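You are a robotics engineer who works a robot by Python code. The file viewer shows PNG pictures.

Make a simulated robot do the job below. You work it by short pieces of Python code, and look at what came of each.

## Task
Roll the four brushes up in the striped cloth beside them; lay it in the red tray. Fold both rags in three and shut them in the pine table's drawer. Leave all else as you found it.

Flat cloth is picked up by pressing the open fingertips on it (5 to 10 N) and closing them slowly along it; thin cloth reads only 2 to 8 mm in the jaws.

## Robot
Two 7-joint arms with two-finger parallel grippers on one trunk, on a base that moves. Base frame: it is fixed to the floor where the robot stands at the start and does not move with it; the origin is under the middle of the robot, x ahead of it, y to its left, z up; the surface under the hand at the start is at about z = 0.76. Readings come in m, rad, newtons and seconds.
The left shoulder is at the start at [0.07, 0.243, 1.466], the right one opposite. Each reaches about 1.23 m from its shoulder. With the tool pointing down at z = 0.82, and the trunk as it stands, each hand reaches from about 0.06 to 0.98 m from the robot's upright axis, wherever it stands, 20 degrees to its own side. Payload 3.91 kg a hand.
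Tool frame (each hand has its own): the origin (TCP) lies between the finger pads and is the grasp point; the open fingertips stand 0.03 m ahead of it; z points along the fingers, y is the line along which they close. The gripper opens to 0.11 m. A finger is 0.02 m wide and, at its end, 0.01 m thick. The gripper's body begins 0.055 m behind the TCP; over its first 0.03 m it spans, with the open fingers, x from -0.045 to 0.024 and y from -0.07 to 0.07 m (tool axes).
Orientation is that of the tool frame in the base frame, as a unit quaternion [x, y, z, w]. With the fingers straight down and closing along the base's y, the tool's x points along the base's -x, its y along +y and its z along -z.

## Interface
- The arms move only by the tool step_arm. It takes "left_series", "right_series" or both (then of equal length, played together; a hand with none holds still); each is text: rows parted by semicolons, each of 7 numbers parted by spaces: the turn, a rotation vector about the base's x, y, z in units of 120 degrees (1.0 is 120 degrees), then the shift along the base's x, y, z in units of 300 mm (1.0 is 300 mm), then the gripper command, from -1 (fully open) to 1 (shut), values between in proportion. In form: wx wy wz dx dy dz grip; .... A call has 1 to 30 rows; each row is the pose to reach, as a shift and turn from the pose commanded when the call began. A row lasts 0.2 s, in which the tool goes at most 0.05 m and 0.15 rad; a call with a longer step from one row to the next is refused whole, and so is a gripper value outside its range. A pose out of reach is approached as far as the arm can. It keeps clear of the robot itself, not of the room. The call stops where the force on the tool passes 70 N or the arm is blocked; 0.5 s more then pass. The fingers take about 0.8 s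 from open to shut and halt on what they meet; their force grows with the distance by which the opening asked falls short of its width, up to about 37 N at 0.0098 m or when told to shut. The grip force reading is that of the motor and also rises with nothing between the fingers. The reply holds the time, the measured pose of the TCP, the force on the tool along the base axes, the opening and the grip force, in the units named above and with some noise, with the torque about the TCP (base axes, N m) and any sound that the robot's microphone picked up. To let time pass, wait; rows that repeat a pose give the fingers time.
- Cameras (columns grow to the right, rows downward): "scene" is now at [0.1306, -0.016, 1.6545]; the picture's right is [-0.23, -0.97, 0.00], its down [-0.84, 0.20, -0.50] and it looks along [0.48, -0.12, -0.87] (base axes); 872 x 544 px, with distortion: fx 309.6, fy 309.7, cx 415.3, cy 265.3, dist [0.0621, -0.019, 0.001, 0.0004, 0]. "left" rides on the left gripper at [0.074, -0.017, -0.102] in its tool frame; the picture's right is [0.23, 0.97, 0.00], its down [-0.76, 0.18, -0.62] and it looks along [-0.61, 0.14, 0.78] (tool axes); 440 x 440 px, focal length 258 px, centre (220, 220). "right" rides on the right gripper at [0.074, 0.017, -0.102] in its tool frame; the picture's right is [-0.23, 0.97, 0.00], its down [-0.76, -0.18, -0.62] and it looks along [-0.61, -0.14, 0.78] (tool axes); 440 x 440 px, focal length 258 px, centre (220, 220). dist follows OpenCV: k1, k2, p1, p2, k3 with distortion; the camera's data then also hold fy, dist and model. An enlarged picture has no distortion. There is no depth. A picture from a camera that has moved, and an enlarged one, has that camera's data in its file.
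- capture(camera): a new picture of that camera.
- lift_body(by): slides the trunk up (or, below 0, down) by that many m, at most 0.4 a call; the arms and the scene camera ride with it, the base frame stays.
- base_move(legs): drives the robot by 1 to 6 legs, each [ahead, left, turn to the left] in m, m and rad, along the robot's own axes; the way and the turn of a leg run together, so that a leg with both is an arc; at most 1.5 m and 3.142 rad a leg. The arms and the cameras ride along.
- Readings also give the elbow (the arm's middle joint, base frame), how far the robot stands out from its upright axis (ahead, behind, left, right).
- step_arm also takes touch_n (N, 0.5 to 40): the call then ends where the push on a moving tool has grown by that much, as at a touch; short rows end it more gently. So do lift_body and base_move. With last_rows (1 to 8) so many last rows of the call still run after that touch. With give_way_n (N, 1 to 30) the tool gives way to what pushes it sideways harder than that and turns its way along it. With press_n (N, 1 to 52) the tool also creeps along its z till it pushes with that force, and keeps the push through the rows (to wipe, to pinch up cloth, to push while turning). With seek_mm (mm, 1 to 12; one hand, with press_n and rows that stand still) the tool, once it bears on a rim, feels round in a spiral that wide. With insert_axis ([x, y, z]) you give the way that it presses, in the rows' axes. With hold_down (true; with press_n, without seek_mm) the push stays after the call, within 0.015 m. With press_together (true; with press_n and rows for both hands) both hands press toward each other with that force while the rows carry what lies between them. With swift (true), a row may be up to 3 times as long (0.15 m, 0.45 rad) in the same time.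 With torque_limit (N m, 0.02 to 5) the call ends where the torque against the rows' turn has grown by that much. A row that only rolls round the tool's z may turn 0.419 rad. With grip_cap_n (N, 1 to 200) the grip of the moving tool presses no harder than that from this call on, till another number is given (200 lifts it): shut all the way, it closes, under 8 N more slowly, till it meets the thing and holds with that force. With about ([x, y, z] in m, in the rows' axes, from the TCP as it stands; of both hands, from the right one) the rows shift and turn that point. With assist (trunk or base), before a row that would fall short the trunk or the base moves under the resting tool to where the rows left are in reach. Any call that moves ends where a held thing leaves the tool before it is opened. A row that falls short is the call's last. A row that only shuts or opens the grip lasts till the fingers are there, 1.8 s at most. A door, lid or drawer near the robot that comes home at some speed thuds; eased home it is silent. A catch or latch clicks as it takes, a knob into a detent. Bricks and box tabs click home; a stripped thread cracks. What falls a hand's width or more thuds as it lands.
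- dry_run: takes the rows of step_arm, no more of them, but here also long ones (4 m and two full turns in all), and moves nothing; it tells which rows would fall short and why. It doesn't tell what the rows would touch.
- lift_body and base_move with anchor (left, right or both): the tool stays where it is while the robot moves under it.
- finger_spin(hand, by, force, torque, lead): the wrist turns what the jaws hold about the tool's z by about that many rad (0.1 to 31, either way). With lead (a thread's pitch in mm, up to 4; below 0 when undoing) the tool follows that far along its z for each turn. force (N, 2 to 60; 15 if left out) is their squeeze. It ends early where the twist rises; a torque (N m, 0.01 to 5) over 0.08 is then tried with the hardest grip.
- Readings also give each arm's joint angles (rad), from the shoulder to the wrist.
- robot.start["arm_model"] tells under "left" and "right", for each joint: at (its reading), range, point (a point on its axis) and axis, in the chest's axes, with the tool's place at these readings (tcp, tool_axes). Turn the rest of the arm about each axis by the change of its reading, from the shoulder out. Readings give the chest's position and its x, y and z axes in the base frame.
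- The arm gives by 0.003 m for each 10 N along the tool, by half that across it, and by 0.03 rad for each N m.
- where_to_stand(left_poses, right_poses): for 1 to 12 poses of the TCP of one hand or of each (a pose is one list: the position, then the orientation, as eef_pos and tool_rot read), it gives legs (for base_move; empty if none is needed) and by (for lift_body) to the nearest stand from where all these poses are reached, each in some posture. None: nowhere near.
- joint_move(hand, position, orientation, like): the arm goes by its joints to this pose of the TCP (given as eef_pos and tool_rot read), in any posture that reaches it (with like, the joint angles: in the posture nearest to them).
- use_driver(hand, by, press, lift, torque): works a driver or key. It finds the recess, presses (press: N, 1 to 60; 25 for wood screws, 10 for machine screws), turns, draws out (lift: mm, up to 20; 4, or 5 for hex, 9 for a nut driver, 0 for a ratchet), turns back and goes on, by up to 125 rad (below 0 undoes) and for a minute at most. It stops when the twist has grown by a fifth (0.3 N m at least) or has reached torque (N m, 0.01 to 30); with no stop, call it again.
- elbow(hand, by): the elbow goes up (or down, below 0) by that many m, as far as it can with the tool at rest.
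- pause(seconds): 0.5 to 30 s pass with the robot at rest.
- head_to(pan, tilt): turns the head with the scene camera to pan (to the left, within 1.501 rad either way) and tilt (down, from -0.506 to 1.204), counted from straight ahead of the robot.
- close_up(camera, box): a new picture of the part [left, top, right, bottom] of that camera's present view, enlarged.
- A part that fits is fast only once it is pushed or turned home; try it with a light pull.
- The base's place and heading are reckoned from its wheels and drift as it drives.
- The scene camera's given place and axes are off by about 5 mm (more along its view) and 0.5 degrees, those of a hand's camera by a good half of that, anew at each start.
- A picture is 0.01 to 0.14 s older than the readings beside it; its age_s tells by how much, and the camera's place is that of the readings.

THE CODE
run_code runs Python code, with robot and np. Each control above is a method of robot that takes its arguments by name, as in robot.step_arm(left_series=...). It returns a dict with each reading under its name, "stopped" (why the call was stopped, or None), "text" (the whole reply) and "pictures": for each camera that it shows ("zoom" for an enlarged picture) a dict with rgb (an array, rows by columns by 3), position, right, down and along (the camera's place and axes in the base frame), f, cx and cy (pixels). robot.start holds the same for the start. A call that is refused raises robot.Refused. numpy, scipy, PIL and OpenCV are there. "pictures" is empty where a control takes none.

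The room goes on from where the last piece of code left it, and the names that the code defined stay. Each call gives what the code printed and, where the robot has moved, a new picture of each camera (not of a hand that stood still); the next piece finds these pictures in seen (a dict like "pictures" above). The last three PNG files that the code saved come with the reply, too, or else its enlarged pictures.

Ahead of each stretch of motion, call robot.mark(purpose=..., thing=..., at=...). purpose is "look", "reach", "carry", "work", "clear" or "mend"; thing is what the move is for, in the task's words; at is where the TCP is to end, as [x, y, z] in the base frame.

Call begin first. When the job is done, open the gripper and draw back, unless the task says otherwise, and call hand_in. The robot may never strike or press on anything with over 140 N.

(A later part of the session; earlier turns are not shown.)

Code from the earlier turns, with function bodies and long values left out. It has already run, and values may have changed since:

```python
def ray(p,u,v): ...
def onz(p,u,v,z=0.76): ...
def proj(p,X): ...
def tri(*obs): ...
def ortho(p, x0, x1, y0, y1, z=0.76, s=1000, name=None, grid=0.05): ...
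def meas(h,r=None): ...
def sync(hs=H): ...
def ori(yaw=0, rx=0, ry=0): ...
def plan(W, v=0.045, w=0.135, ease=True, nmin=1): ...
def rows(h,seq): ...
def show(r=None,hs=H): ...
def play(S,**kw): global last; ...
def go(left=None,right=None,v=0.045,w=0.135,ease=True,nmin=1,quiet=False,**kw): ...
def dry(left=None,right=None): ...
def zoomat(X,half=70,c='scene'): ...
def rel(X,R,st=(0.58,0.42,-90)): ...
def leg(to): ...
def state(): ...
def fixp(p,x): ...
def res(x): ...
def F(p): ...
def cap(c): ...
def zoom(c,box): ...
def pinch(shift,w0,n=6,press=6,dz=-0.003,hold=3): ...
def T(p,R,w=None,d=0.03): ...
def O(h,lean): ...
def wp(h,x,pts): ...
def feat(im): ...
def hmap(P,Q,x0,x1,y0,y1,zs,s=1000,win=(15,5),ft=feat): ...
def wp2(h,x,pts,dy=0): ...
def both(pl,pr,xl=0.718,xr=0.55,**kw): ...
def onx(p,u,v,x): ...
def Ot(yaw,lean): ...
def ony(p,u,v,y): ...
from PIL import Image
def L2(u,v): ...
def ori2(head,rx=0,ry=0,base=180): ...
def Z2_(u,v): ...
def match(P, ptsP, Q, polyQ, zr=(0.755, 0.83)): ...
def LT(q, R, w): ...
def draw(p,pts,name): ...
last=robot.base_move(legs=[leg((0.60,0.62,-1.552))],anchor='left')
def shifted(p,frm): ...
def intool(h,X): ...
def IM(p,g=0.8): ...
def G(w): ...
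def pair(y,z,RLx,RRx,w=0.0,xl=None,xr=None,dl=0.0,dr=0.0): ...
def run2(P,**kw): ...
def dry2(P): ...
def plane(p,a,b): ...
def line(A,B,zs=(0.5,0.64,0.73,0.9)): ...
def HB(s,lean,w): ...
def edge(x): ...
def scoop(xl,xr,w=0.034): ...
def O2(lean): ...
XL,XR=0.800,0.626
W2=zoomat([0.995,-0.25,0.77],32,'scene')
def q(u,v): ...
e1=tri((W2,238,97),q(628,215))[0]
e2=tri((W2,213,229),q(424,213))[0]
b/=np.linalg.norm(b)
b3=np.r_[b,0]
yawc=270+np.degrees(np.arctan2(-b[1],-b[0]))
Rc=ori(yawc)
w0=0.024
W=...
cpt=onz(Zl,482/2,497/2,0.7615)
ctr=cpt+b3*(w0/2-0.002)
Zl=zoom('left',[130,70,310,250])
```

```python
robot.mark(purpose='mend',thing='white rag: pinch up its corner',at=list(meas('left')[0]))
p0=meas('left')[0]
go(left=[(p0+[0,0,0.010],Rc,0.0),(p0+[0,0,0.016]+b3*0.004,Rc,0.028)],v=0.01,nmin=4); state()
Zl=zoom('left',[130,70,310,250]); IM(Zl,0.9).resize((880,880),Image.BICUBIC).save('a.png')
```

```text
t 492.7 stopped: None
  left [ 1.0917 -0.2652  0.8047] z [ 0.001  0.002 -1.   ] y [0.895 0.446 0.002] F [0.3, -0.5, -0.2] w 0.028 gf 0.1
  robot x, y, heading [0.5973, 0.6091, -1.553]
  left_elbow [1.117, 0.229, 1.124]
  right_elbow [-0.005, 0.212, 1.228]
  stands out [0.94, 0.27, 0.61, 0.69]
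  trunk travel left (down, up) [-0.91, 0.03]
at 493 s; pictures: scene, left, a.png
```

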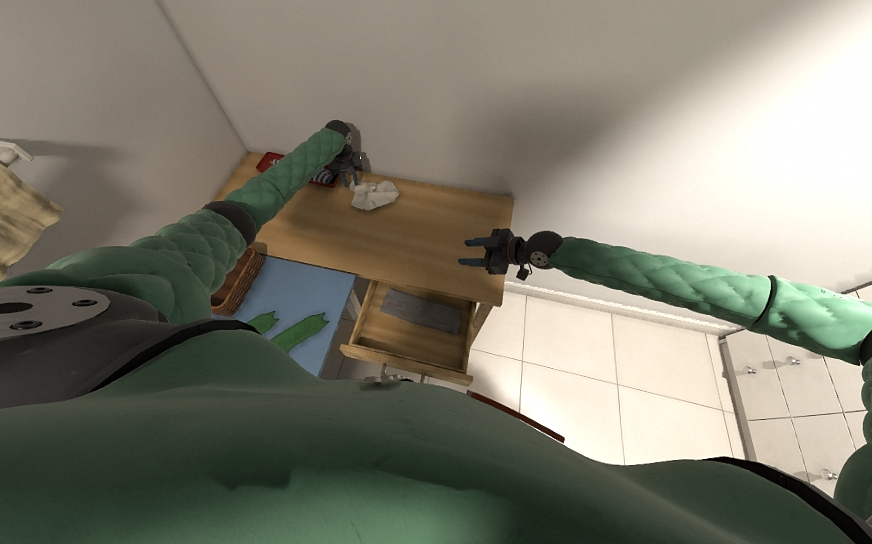

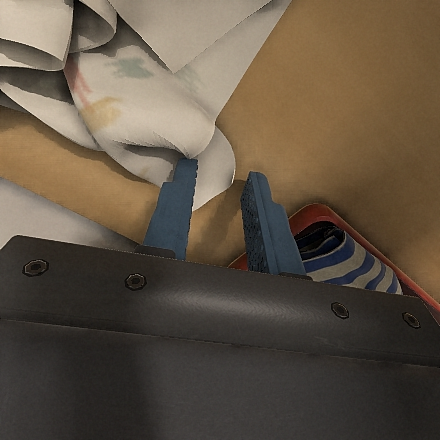

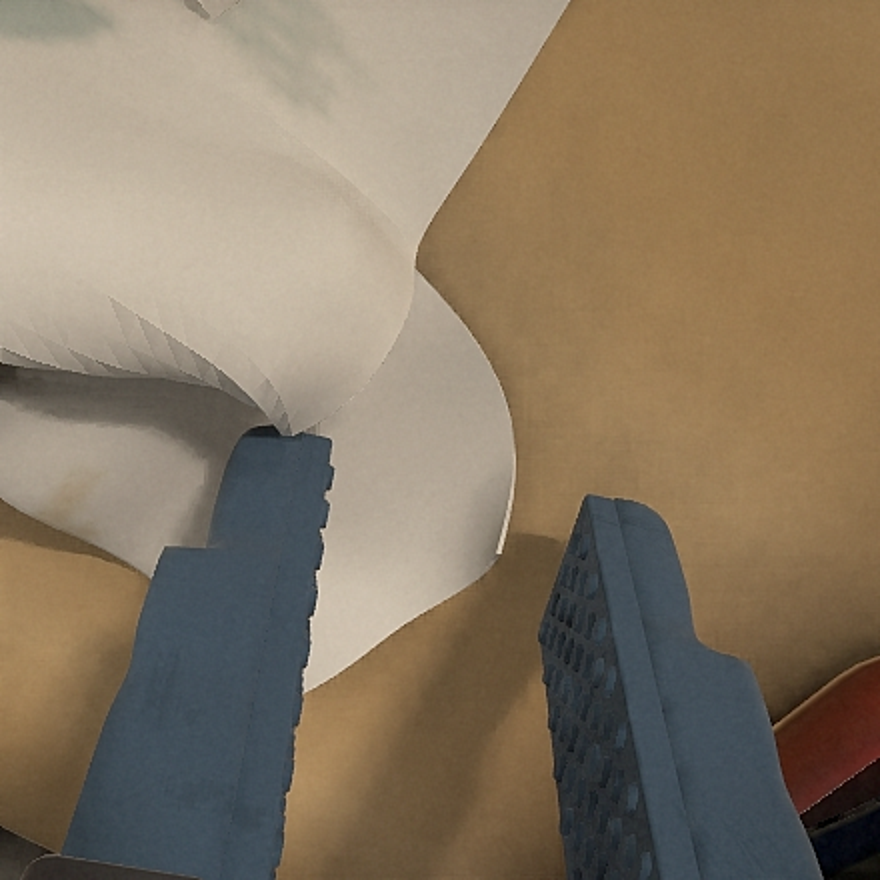

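```python
W3=zoomat([1.085,-0.265,0.775],14,'scene'); IM(W3,0.8).save('a.png')
Z3=zoom('left',[195,145,265,215]); IM(Z3,0.9).resize((880,880),Image.BICUBIC).save('b.png')
for z in (0.762,0.766,0.770,0.775): X=onz(Zl,498/2,553/2,z); print(z,X,intool('left',X),proj(W3,X))
```

```text
0.762 [ 1.1032 -0.2672  0.762 ] [-0.007   0.0093  0.0427] [[381.6146 300.2948]]
0.766 [ 1.1016 -0.2656  0.766 ] [-0.0048  0.0086  0.0387] [[382.3699 294.9082]]
0.77 [ 1.0999 -0.2639  0.77  ] [-0.0025  0.0079  0.0347] [[383.131  289.4811]]
0.775 [ 1.0978 -0.2618  0.775 ] [0.0003 0.0069 0.0297] [[384.0904 282.6396]]
at 493 s; pictures: a.png, b.png
```

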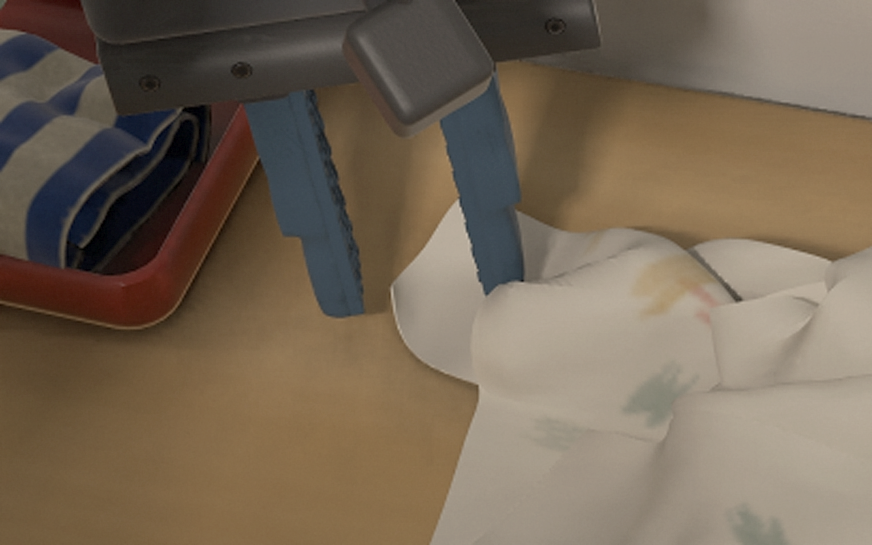

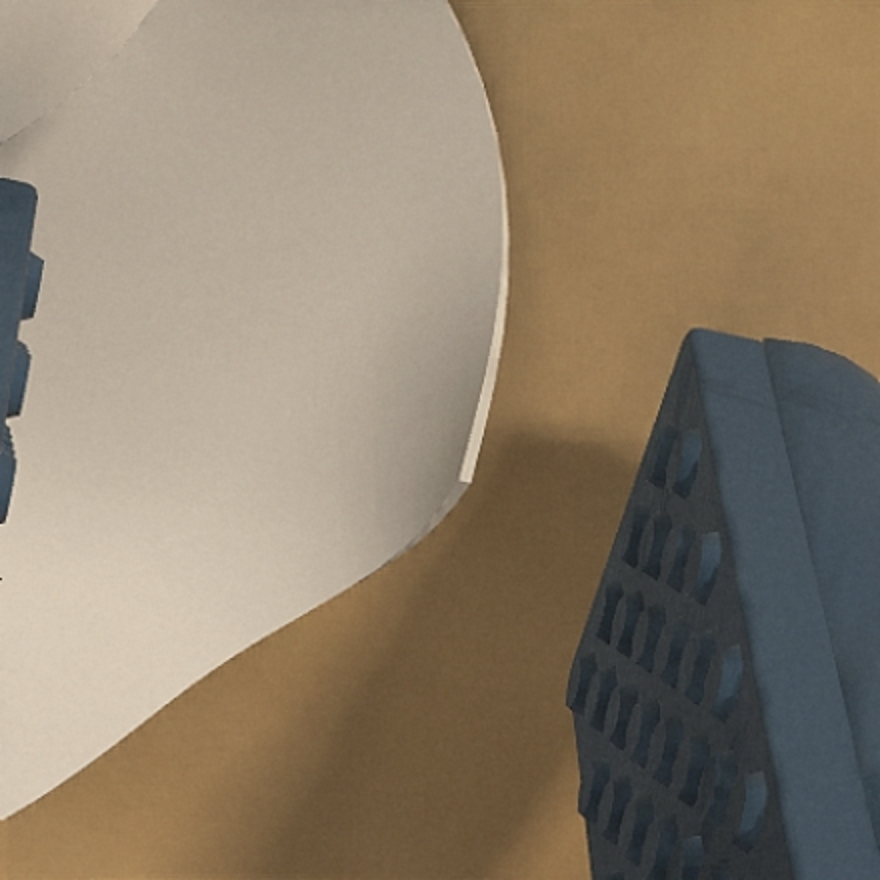

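```python
p0,R0=meas('left'); ty=Rc.apply([0,1,0]); tx=Rc.apply([1,0,0])
c0=p0+0.003*ty-0.002*tx
go(left=[(np.r_[c0[:2],0.802],Rc,0.02),(np.r_[c0[:2],0.7928],Rc,0.02)],v=0.006,nmin=4)
go(left=[(np.r_[(c0-0.007*ty)[:2],0.7928],Rc,0.0)],nmin=5); 
go(left=[(np.r_[(c0-0.007*ty)[:2],0.800],Rc,0.0)],nmin=2); state()
Zl=zoom('left',[130,70,310,250]); IM(Zl,0.9).resize((880,880),Image.BICUBIC).save('a.png')
W3=zoomat([1.085,-0.265,0.775],14,'scene'); IM(W3,0.8).save('b.png')
```

```text
t 493.9 stopped: None
  left [ 1.096  -0.2642  0.792 ] z [-0.002  0.001 -1.   ] y [ 0.895  0.446 -0.001] F [1.0, -0.2, 4.4] w 0.02 gf 0.0
t 495.3 stopped: None
  left [ 1.09   -0.2674  0.792 ] z [-0.002  0.001 -1.   ] y [ 0.894  0.447 -0.001] F [1.6, -0.4, 5.0] w 0.0018 gf 23.1
t 496.1 stopped: None
  left [ 1.0897 -0.267   0.7972] z [-0.001  0.003 -1.   ] y [0.894 0.447 0.001] F [0.3, -0.4, 0.1] w 0.0018 gf 24.0
  robot x, y, heading [0.5973, 0.6091, -1.553]
  left_elbow [1.111, 0.226, 1.123]
  right_elbow [-0.005, 0.213, 1.228]
  stands out [0.94, 0.27, 0.6, 0.69]
  trunk travel left (down, up) [-0.91, 0.03]
at 496 s; pictures: scene, left, a.png, b.png
```

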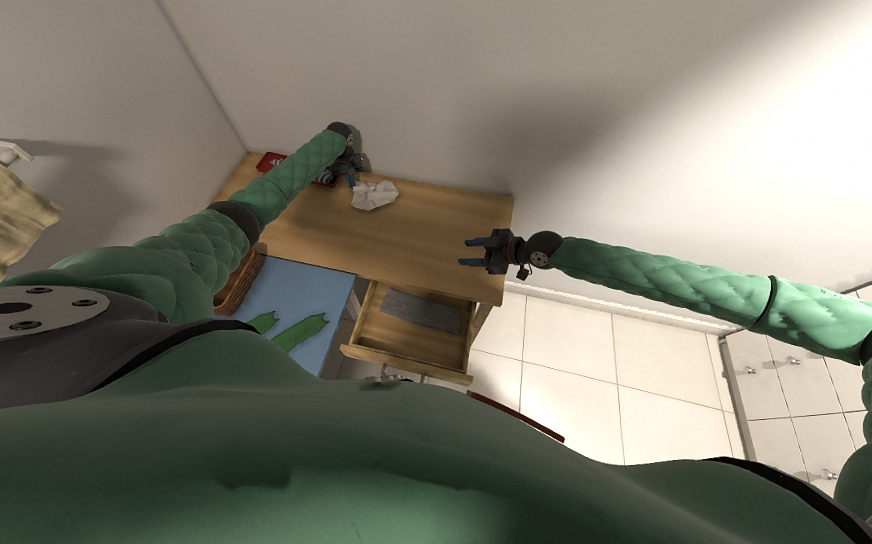

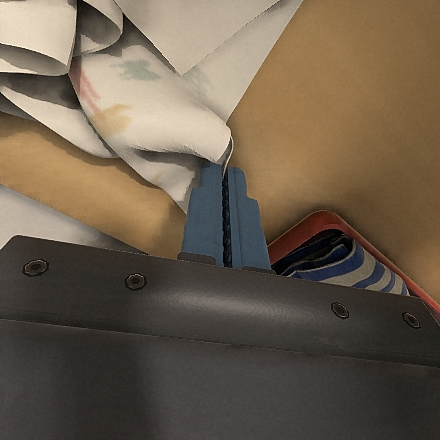

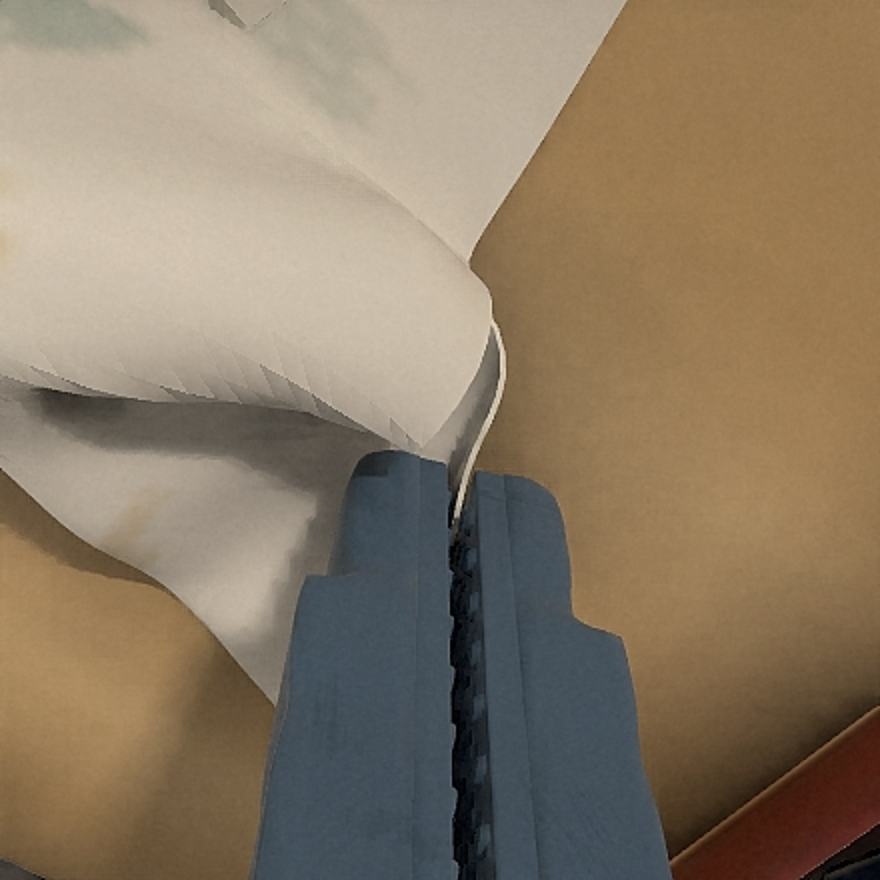

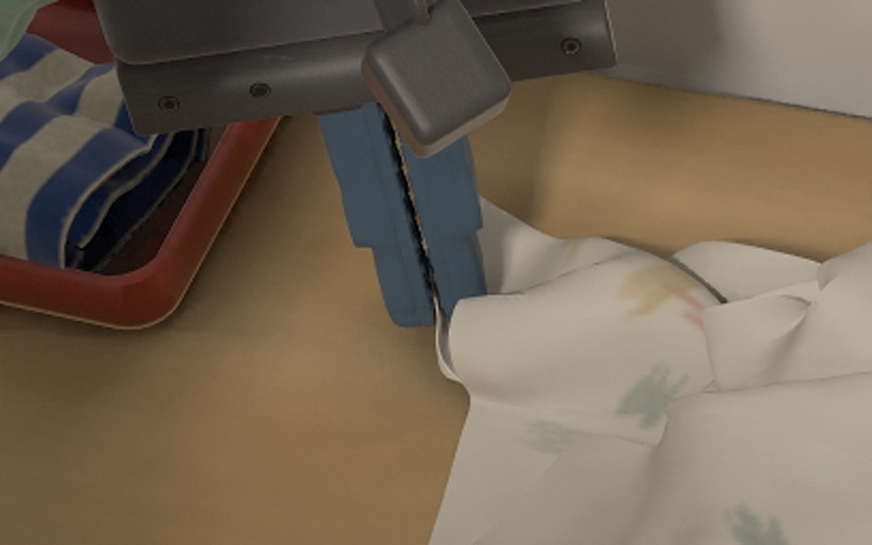

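```python
WL=[T([1.07,-0.245,0.87],ori(yawc-10,-4,0),0.0),T([1.01,-0.20,1.03],ori(255,-6,0),0.0),T([0.92,-0.11,1.18],ori(210,-4,0),0.0),T([0.82,-0.04,1.22],ori(180,0,0),0.0)]
WR=[(None,None,None),(None,None,None),T([0.635,-0.01,0.945],ori2(-5,-2,-75,base=0),0.05),T([0.65,-0.04,0.96],ori2(-5,0,-95,base=0),0.055)]
dry(left=WL,right=WR)
robot.mark(purpose='carry',thing='white rag',at=list(WL[-1][0]))
go(left=WL,right=WR,v=0.04); state()
import time; time.sleep(2)
H2=zoomat([0.82,-0.04,1.03],110,'scene'); IM(H2,1.0).save('a.png')
HR=cap('right'); IM(HR,0.8).resize((880,880),Image.BICUBIC).save('b.png')
HL=cap('left'); IM(HL,0.9).resize((880,880),Image.BICUBIC).save('c.png')
```

```text
18 rows: every row is in reach
t 500.7 stopped: None
  left [ 0.8205 -0.0387  1.2474] z [-0.002 -0.002 -1.   ] y [ 0.002 -1.     0.002] F [0.6, -0.7, 0.0] w 0.0018 gf 23.0
  right [ 0.6201 -0.0379  0.9565] z [ 0.992 -0.09   0.09 ] y [0.09  0.996 0.001] F [-0.1, 0.2, 0.0] w 0.054 gf 0.1
  robot x, y, heading [0.5973, 0.6091, -1.553]
  left_elbow [1.246, 0.212, 1.336]
  right_elbow [0.095, 0.348, 1.03]
  stands out [0.72, 0.27, 0.73, 0.61]
  trunk travel left (down, up) [-0.91, 0.03]
at 504 s; pictures: scene, right, left, a.png, b.png, c.png
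```

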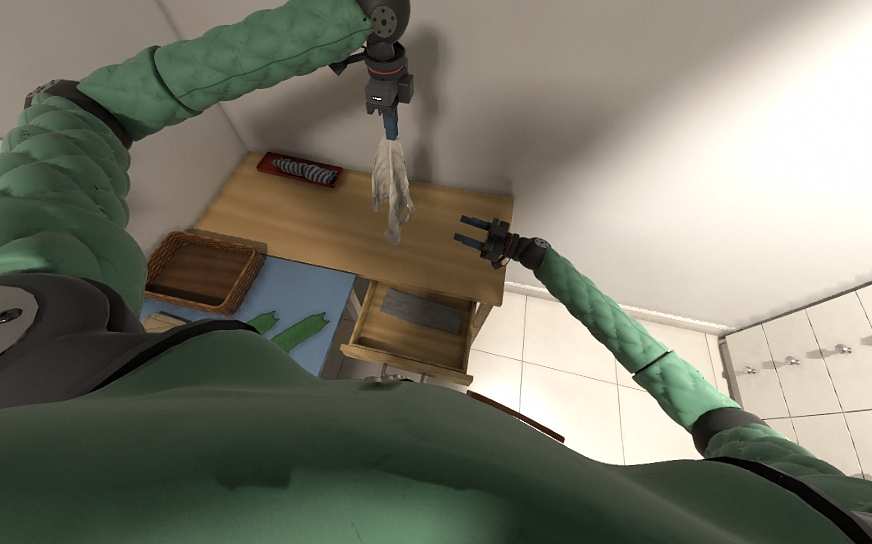

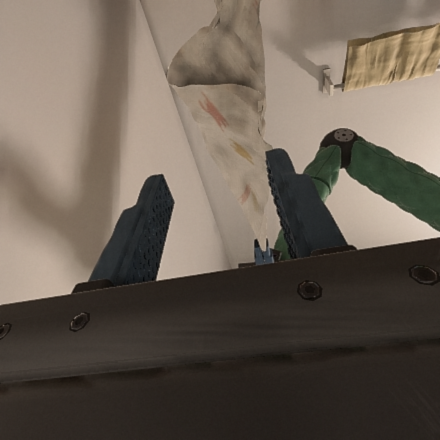

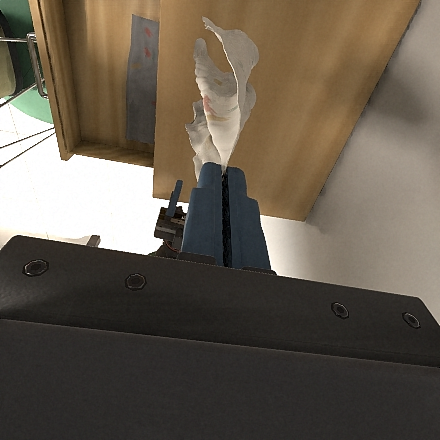

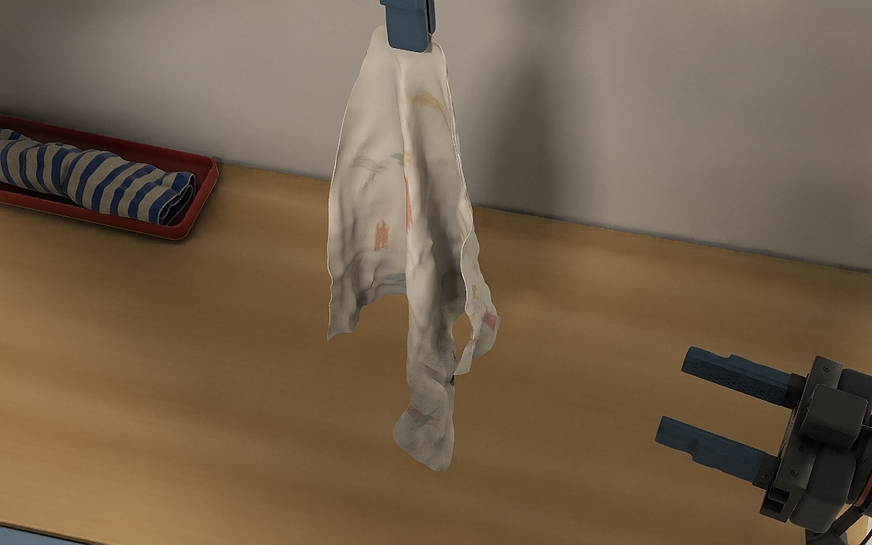

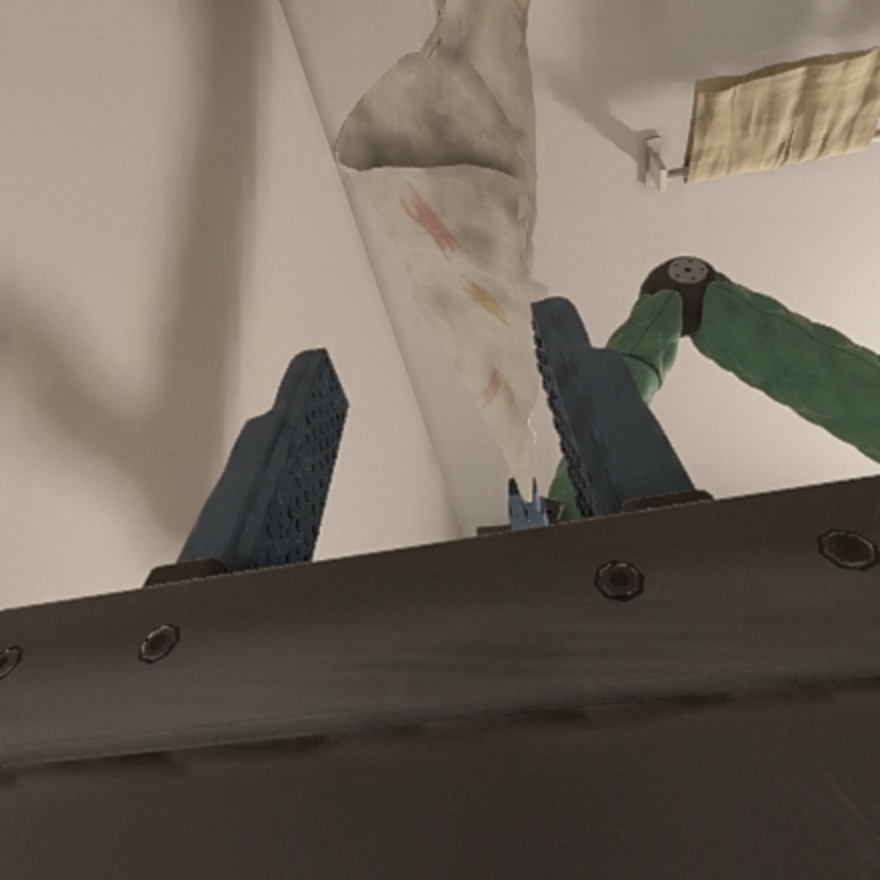

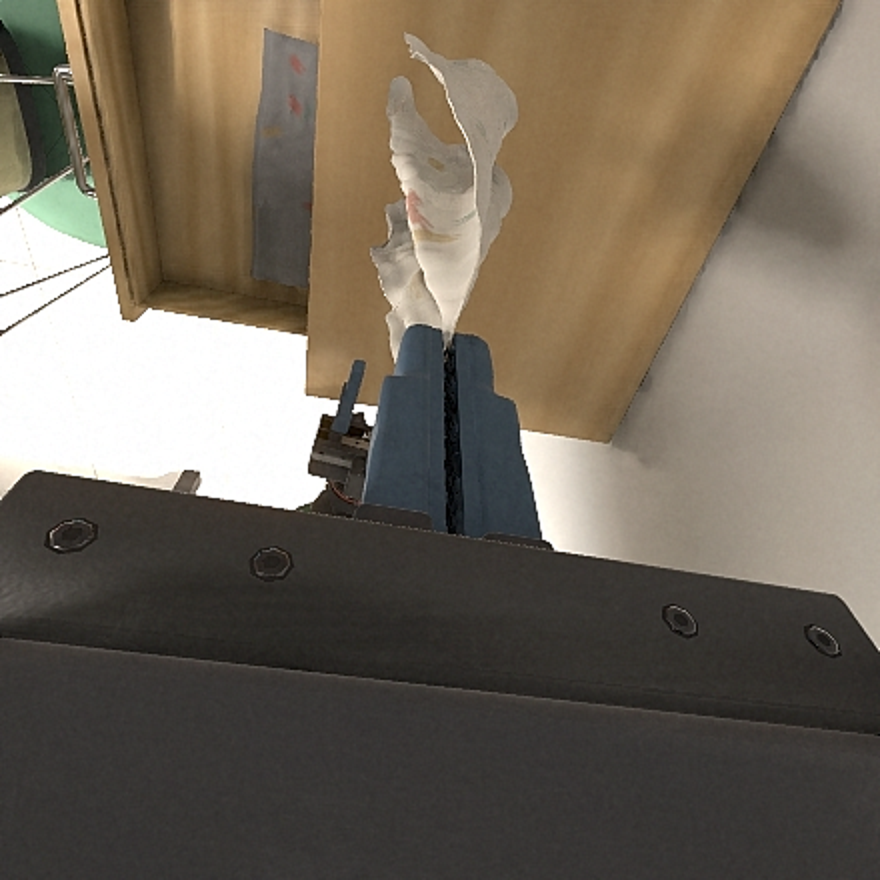

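```python
H3=zoomat([0.78,-0.02,0.98],30,'scene'); IM(H3,1.0).save('a.png')
HRz=zoom('right',[150,10,300,160]); IM(HRz,1.0).resize((880,880),Image.BICUBIC).save('b.png')
HLz=zoom('left',[160,60,280,180]); IM(HLz,1.0).resize((880,880),Image.BICUBIC).save('c.png')
print('+x corner',tri((H2,327,340),(HL,405/2,33/2)))
```

```text
+x corner (array([ 0.8887, -0.0025,  0.982 ]), [0.0016262721232789836, 0.0016262721232790317])
at 505 s; pictures: a.png, b.png, c.png
```

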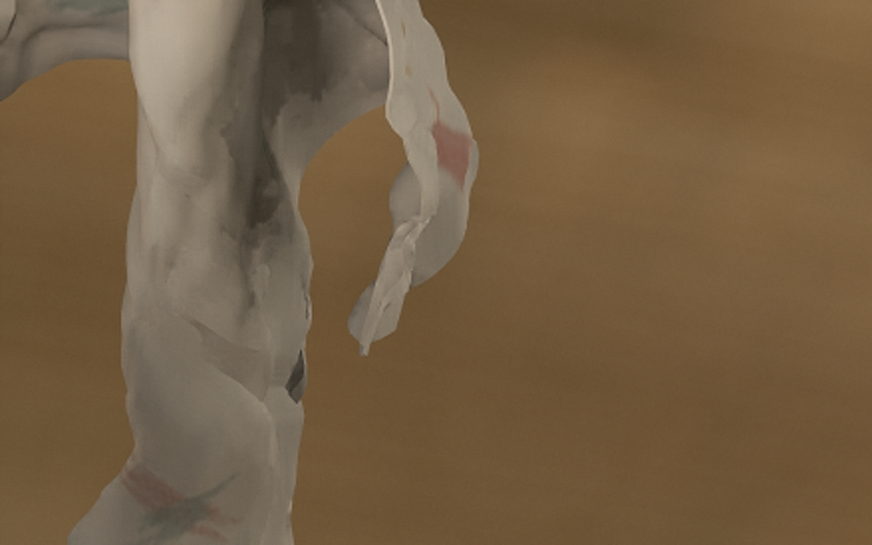

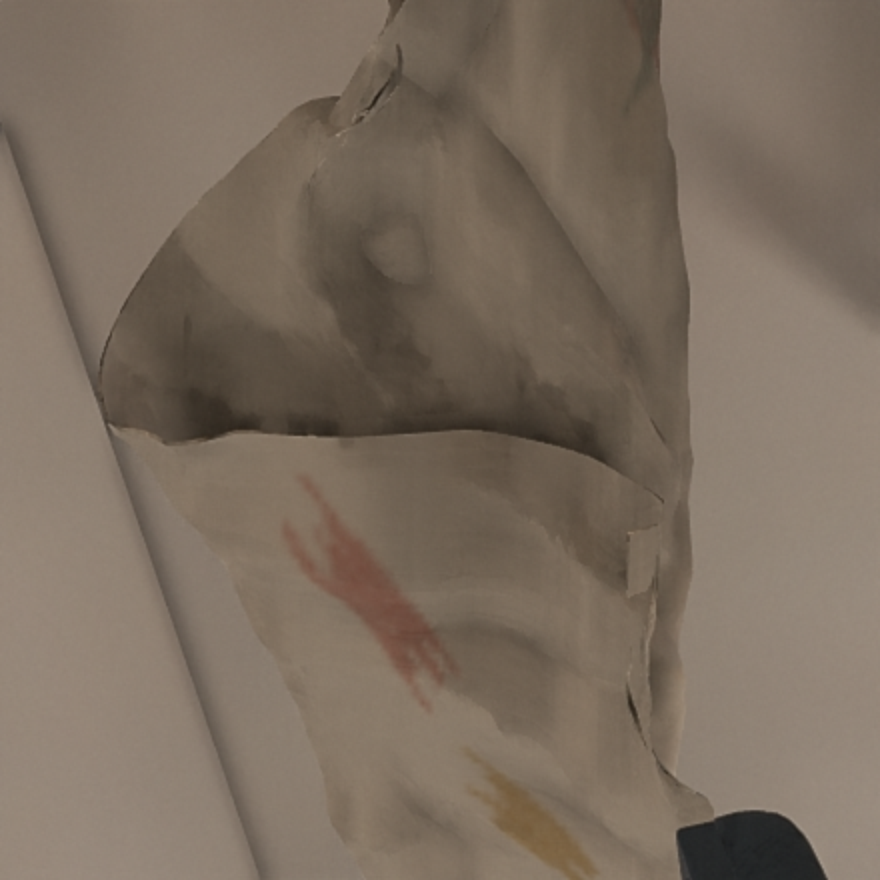

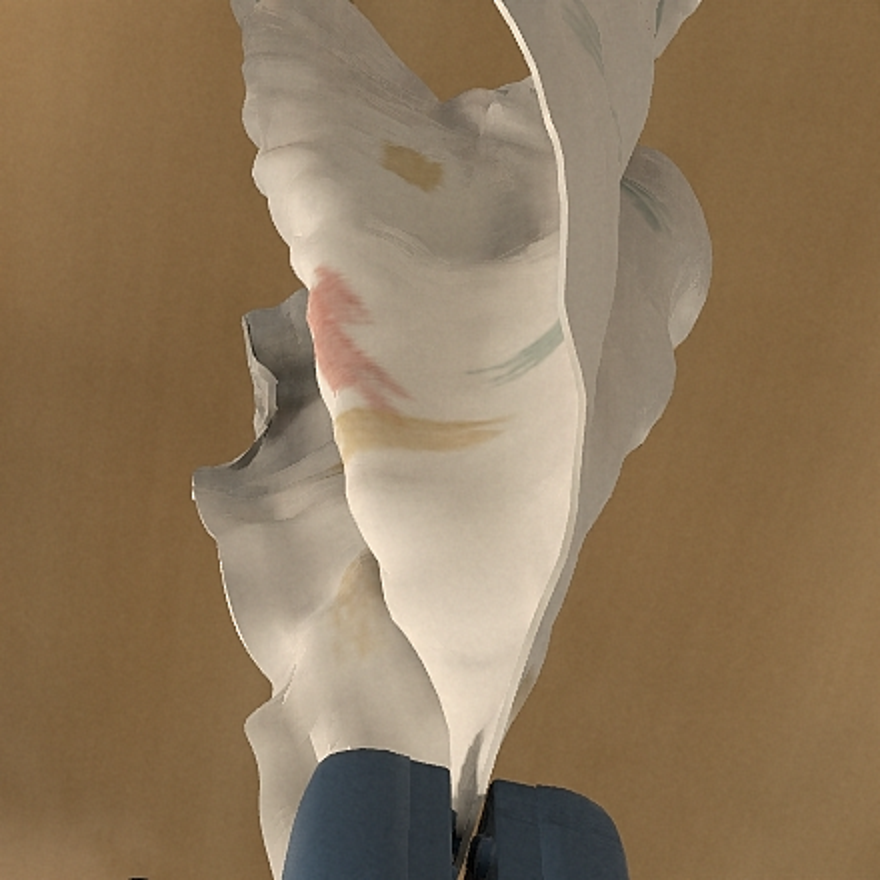

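```python
def r_(u,v): return (HRz,u/2,v/2)
def l_(u,v): return (HLz,u/2,v/2)
print('corner R+S',tri((H3,364,355),r_(663,500)))
print('corner R+L',tri(l_(243,315),r_(663,500)))
print('corner S+L',tri(l_(243,315),(H3,364,355)))
print('bottom edge');_=match(HRz,np.array([(630,478),(590,456),(540,441),(480,430),(400,433),(330,435),(230,432)])/2,H3,[(364,355),(380,338),(396,328),(408,290),(435,275),(462,243),(470,200)],zr=(0.92,1.1))
print('bottom edge alt');_=match(HRz,np.array([(630,478),(590,456),(540,441),(480,430)])/2,H3,[(364,355),(356,338),(348,322),(358,298),(375,280)],zr=(0.92,1.1))
print('side edge');_=match(HRz,np.array([(658,530),(655,580),(650,640),(648,720),(660,765),(712,810)])/2,HLz,np.array([(243,315),(252,360),(275,385),(270,425),(235,462),(192,470),(200,515),(220,545),(230,620),(270,680)])/2,zr=(0.92,1.15))
print('side edge S');_=match(HRz,np.array([(658,530),(655,580),(650,640),(648,720),(660,765),(712,810)])/2,H3,[(364,355),(366,320),(380,270),(398,228),(420,210),(418,180),(403,135),(388,120),(388,60)],zr=(0.92,1.15))
```

```text
corner R+S (array([ 0.7916, -0.0095,  0.9668]), [3.954767966313175e-05, 3.954767966300912e-05])
corner R+L (array([ 0.7911, -0.0085,  0.9667]), [0.0009729120203342705, 0.0009729120203342775])
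corner S+L (array([ 0.7914, -0.0077,  0.9689]), [0.0003384590406836401, 0.00033845904068354566])
bottom edge
(np.float64(315.0), np.float64(239.0)) [ 0.7916 -0.0143  0.9623] 2.1
(np.float64(295.0), np.float64(228.0)) [ 0.7922 -0.0202  0.9578] 0.1
(np.float64(270.0), np.float64(220.5)) [ 0.7902 -0.0276  0.9533] 1.9
(np.float64(240.0), np.float64(215.0)) [ 0.7913 -0.0368  0.95  ] 1.5
(np.float64(200.0), np.float64(216.5)) [ 0.7875 -0.0491  0.9467] 0.5
(np.float64(165.0), np.float64(217.5)) [ 0.7862 -0.0599  0.9443] 1.0
(np.float64(115.0), np.float64(216.0)) [ 0.7868 -0.0757  0.9407] 15.8
bottom edge alt
(np.float64(315.0), np.float64(239.0)) [ 0.7943 -0.0143  0.9632] 1.2
(np.float64(295.0), np.float64(228.0)) [ 0.7978 -0.0204  0.9596] 1.4
(np.float64(270.0), np.float64(220.5)) [ 0.7991 -0.0282  0.956 ] 0.6
(np.float64(240.0), np.float64(215.0)) [ 0.7985 -0.0375  0.9521] 0.2
side edge
(np.float64(329.0), np.float64(265.0)) [ 0.736  -0.011   0.9509] 0.2
(np.float64(327.5), np.float64(290.0)) [ 0.735  -0.0122  0.9569] 0.3
(np.float64(325.0), np.float64(320.0)) [ 0.7331 -0.0138  0.9641] 0.2
(np.float64(324.0), np.float64(360.0)) [ 0.7864 -0.0163  1.0019] 0.1
(np.float64(330.0), np.float64(382.5)) [ 0.7415 -0.0147  0.9872] 0.2
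(np.float64(356.0), np.float64(405.0)) [ 0.7788 -0.007   1.0175] 0.1
side edge S
(np.float64(329.0), np.float64(265.0)) [ 0.7913 -0.0108  0.9713] 1.3
(np.float64(327.5), np.float64(290.0)) [ 0.7905 -0.0122  0.9791] 1.3
(np.float64(325.0), np.float64(320.0)) [ 0.7892 -0.0143  0.9887] 1.7
(np.float64(324.0), np.float64(360.0)) [ 0.7846 -0.0163  1.001 ] 0.7
(np.float64(330.0), np.float64(382.5)) [ 0.7812 -0.0152  1.0082] 0.5
(np.float64(356.0), np.float64(405.0)) [ 0.7788 -0.007   1.0175] 0.3
at 505 s; pictures: none, as the robot has not moved
```

```python
RRg=ori2(-84,0,-88,base=0); d_=RRg.apply([0,0,1]); print(d_,RRg.apply([1,0,0]))
tipR=np.array([0.792,-0.032,0.980])
WR=[T([0.71,0.03,0.975],ori2(-45,0,-92,base=0),0.04),T(tipR-0.055*d_,RRg,0.03)]
dry(right=WR+[T(tipR,RRg,0.03)])
```

```text
[ 0.1045 -0.9939 -0.0349] [-0.0036  0.0347 -0.9994]
16 rows: every row is in reach
at 505 s; pictures: scene
```

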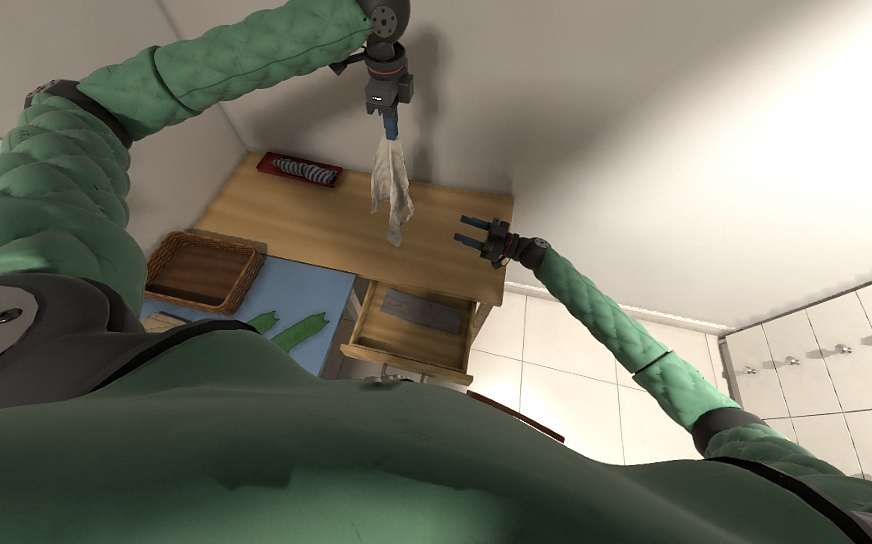

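```python
robot.mark(purpose='reach',thing='white rag: the neighbouring corner',at=list(T(tipR,RRg)[0]))
go(right=WR); state(); print(last['right_joint angles'])
HRz=zoom('right',[130,70,310,250]); IM(HRz,1.0).resize((880,880),Image.BICUBIC).save('b.png')
H3=zoomat([0.79,-0.0,0.98],30,'scene'); IM(H3,1.0).save('a.png')
print(2*proj(HRz,[[0.7915,-0.009,0.967]]),proj(H3,[[0.7915,-0.009,0.967]]))
```

```text
t 508.4 stopped: None
  right [0.7832 0.0523 0.9827] z [ 0.105 -0.994 -0.037] y [ 0.994  0.105 -0.007] F [-0.4, -0.3, -0.1] w 0.029 gf 0.0
  robot x, y, heading [0.5972, 0.6091, -1.553]
  left_elbow [1.243, 0.209, 1.336]
  right_elbow [0.423, 0.612, 0.932]
  stands out [0.71, 0.27, 0.73, 0.31]
  trunk travel left (down, up) [-0.91, 0.03]
[-0.182, -0.079, -0.766, 1.848, 1.695, 0.665, -1.937]
[[429.2284 327.7216]] [[456.0986 284.4471]]
at 509 s; pictures: scene, right, b.png, a.png
```

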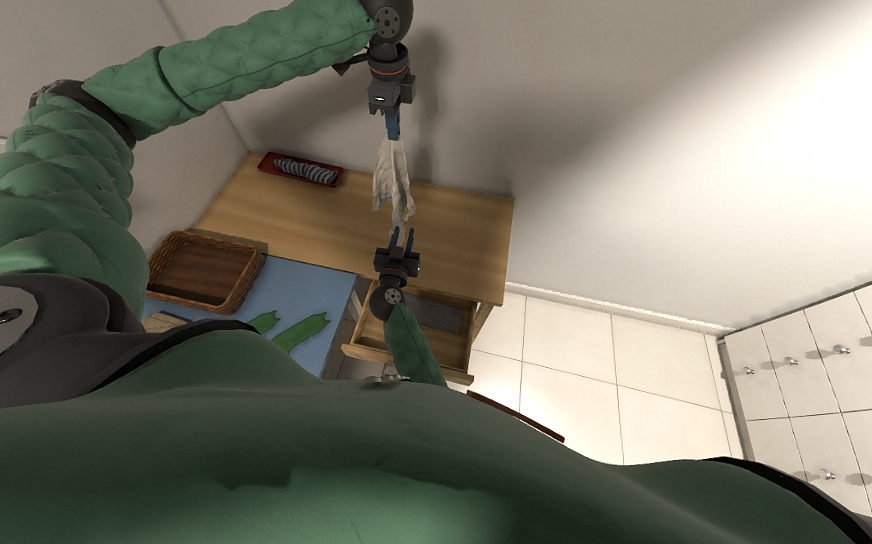

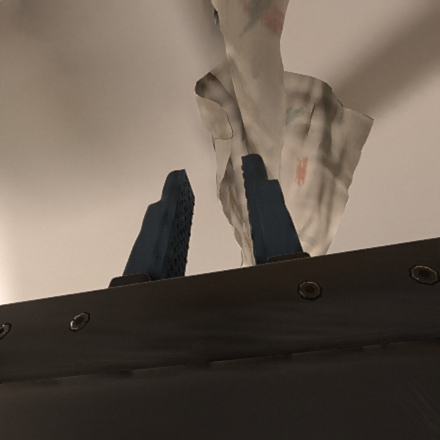

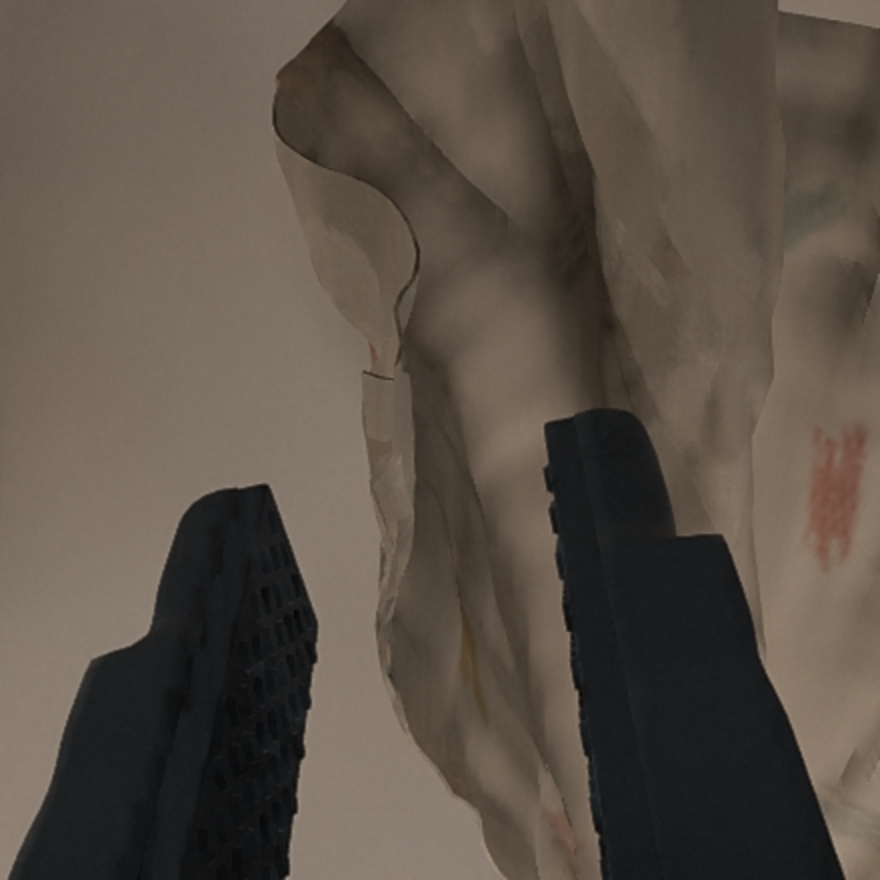

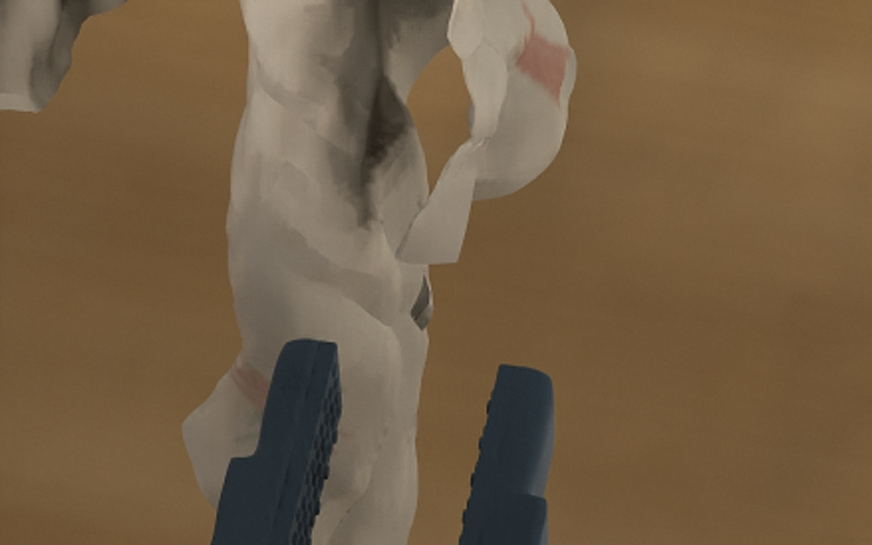

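```python
H3=zoomat([0.79,-0.0,0.98],30,'scene'); HRz2=zoom('right',[130,70,310,250])
Xf,e=tri((H3,397,260),(HRz,400/2,375/2)); print('fold',Xf,e,intool('right',Xf))
Xt,e=tri((H3,459,262),(HRz,362/2,372/2)); print('tip',Xt,e,intool('right',Xt))
Xu,e=tri((H3,473,142),(HRz,380/2,620/2)); print('upper',Xu,e,intool('right',Xu))
tipR=np.array([Xf[0]-0.004,Xf[1]-0.022,0.984])
go(right=[T(tipR-0.03*d_,RRg,0.029),T(tipR,RRg,0.029)],v=0.015); 
HRz=zoom('right',[130,70,310,250]); IM(HRz,0.9).resize((880,880),Image.BICUBIC).save('b.png')
H3=zoomat([0.79,-0.0,0.98],30,'scene'); IM(H3,1.0).save('a.png')
```

```text
fold [ 0.7939 -0.0066  0.9731] [0.0078114850286692605, 0.007811485028669351] [0.0073 0.0045 0.06  ]
tip [ 0.7858 -0.0103  0.972 ] [0.004668657788355628, 0.004668657788355512] [ 0.0084 -0.0039  0.0628]
upper [ 0.7803 -0.0091  1.0101] [0.0063556174355695735, 0.006355617435569392] [-0.0295 -0.0095  0.0597]
t 513.8 stopped: None
  right [0.7869 0.0007 0.9848] z [ 0.106 -0.994 -0.038] y [ 0.994  0.106 -0.006] F [-0.2, 0.0, 0.0] w 0.029 gf 0.0
at 514 s; pictures: scene, right, b.png, a.png
```

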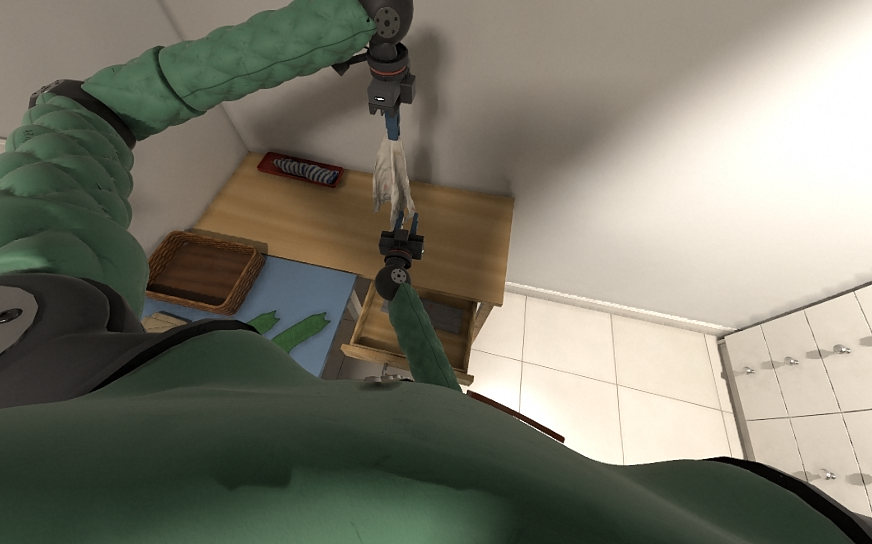

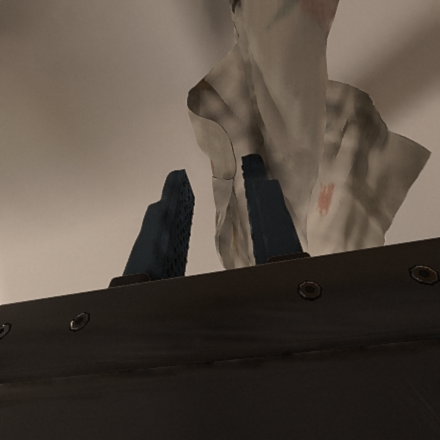

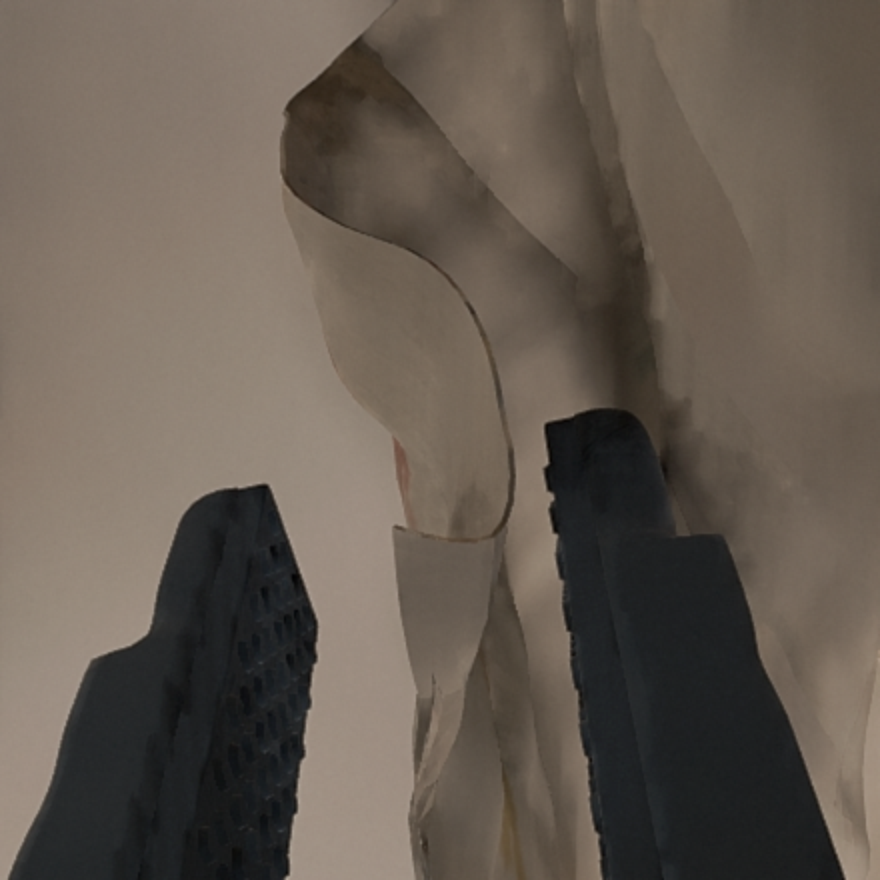

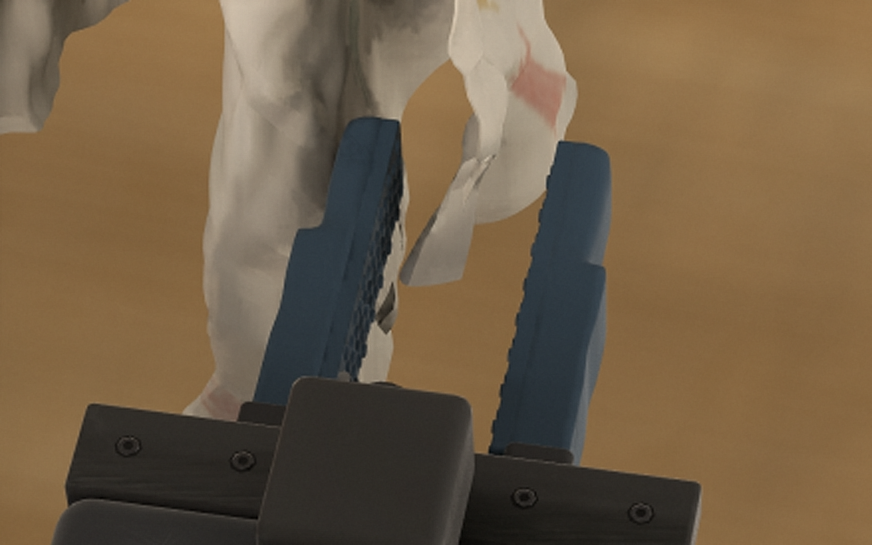

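```python
state()
print(XL,XR,tipR)
```

```text
  robot x, y, heading [0.5973, 0.6091, -1.553]
  left_elbow [1.243, 0.209, 1.336]
  right_elbow [0.437, 0.57, 0.93]
  stands out [0.71, 0.27, 0.74, 0.31]
  trunk travel left (down, up) [-0.91, 0.03]
0.8 0.626 [ 0.7899 -0.0286  0.984 ]
at 514 s; pictures: none, as the robot has not moved
```

```python
show()
pr=cap('right'); ps=cap('scene'); pl=cap('left')
IM(pr).resize((880,880)).save('a.png')
IM(zoomat([0.8,-0.03,1.05],130)).save('b.png')
IM(ps).save('c.png')
```

```text
t 513.8 stopped: None
  left [ 0.8209 -0.0386  1.2478] z [-0.004 -0.004 -1.   ] y [ 0.002 -1.     0.004] F [0.4, -0.3, -0.3] w 0.0018 gf 24.1
  right [0.7869 0.0007 0.9848] z [ 0.106 -0.994 -0.038] y [ 0.994  0.106 -0.006] F [-0.2, 0.0, 0.0] w 0.029 gf 0.0
at 514 s; pictures: a.png, b.png, c.png
```

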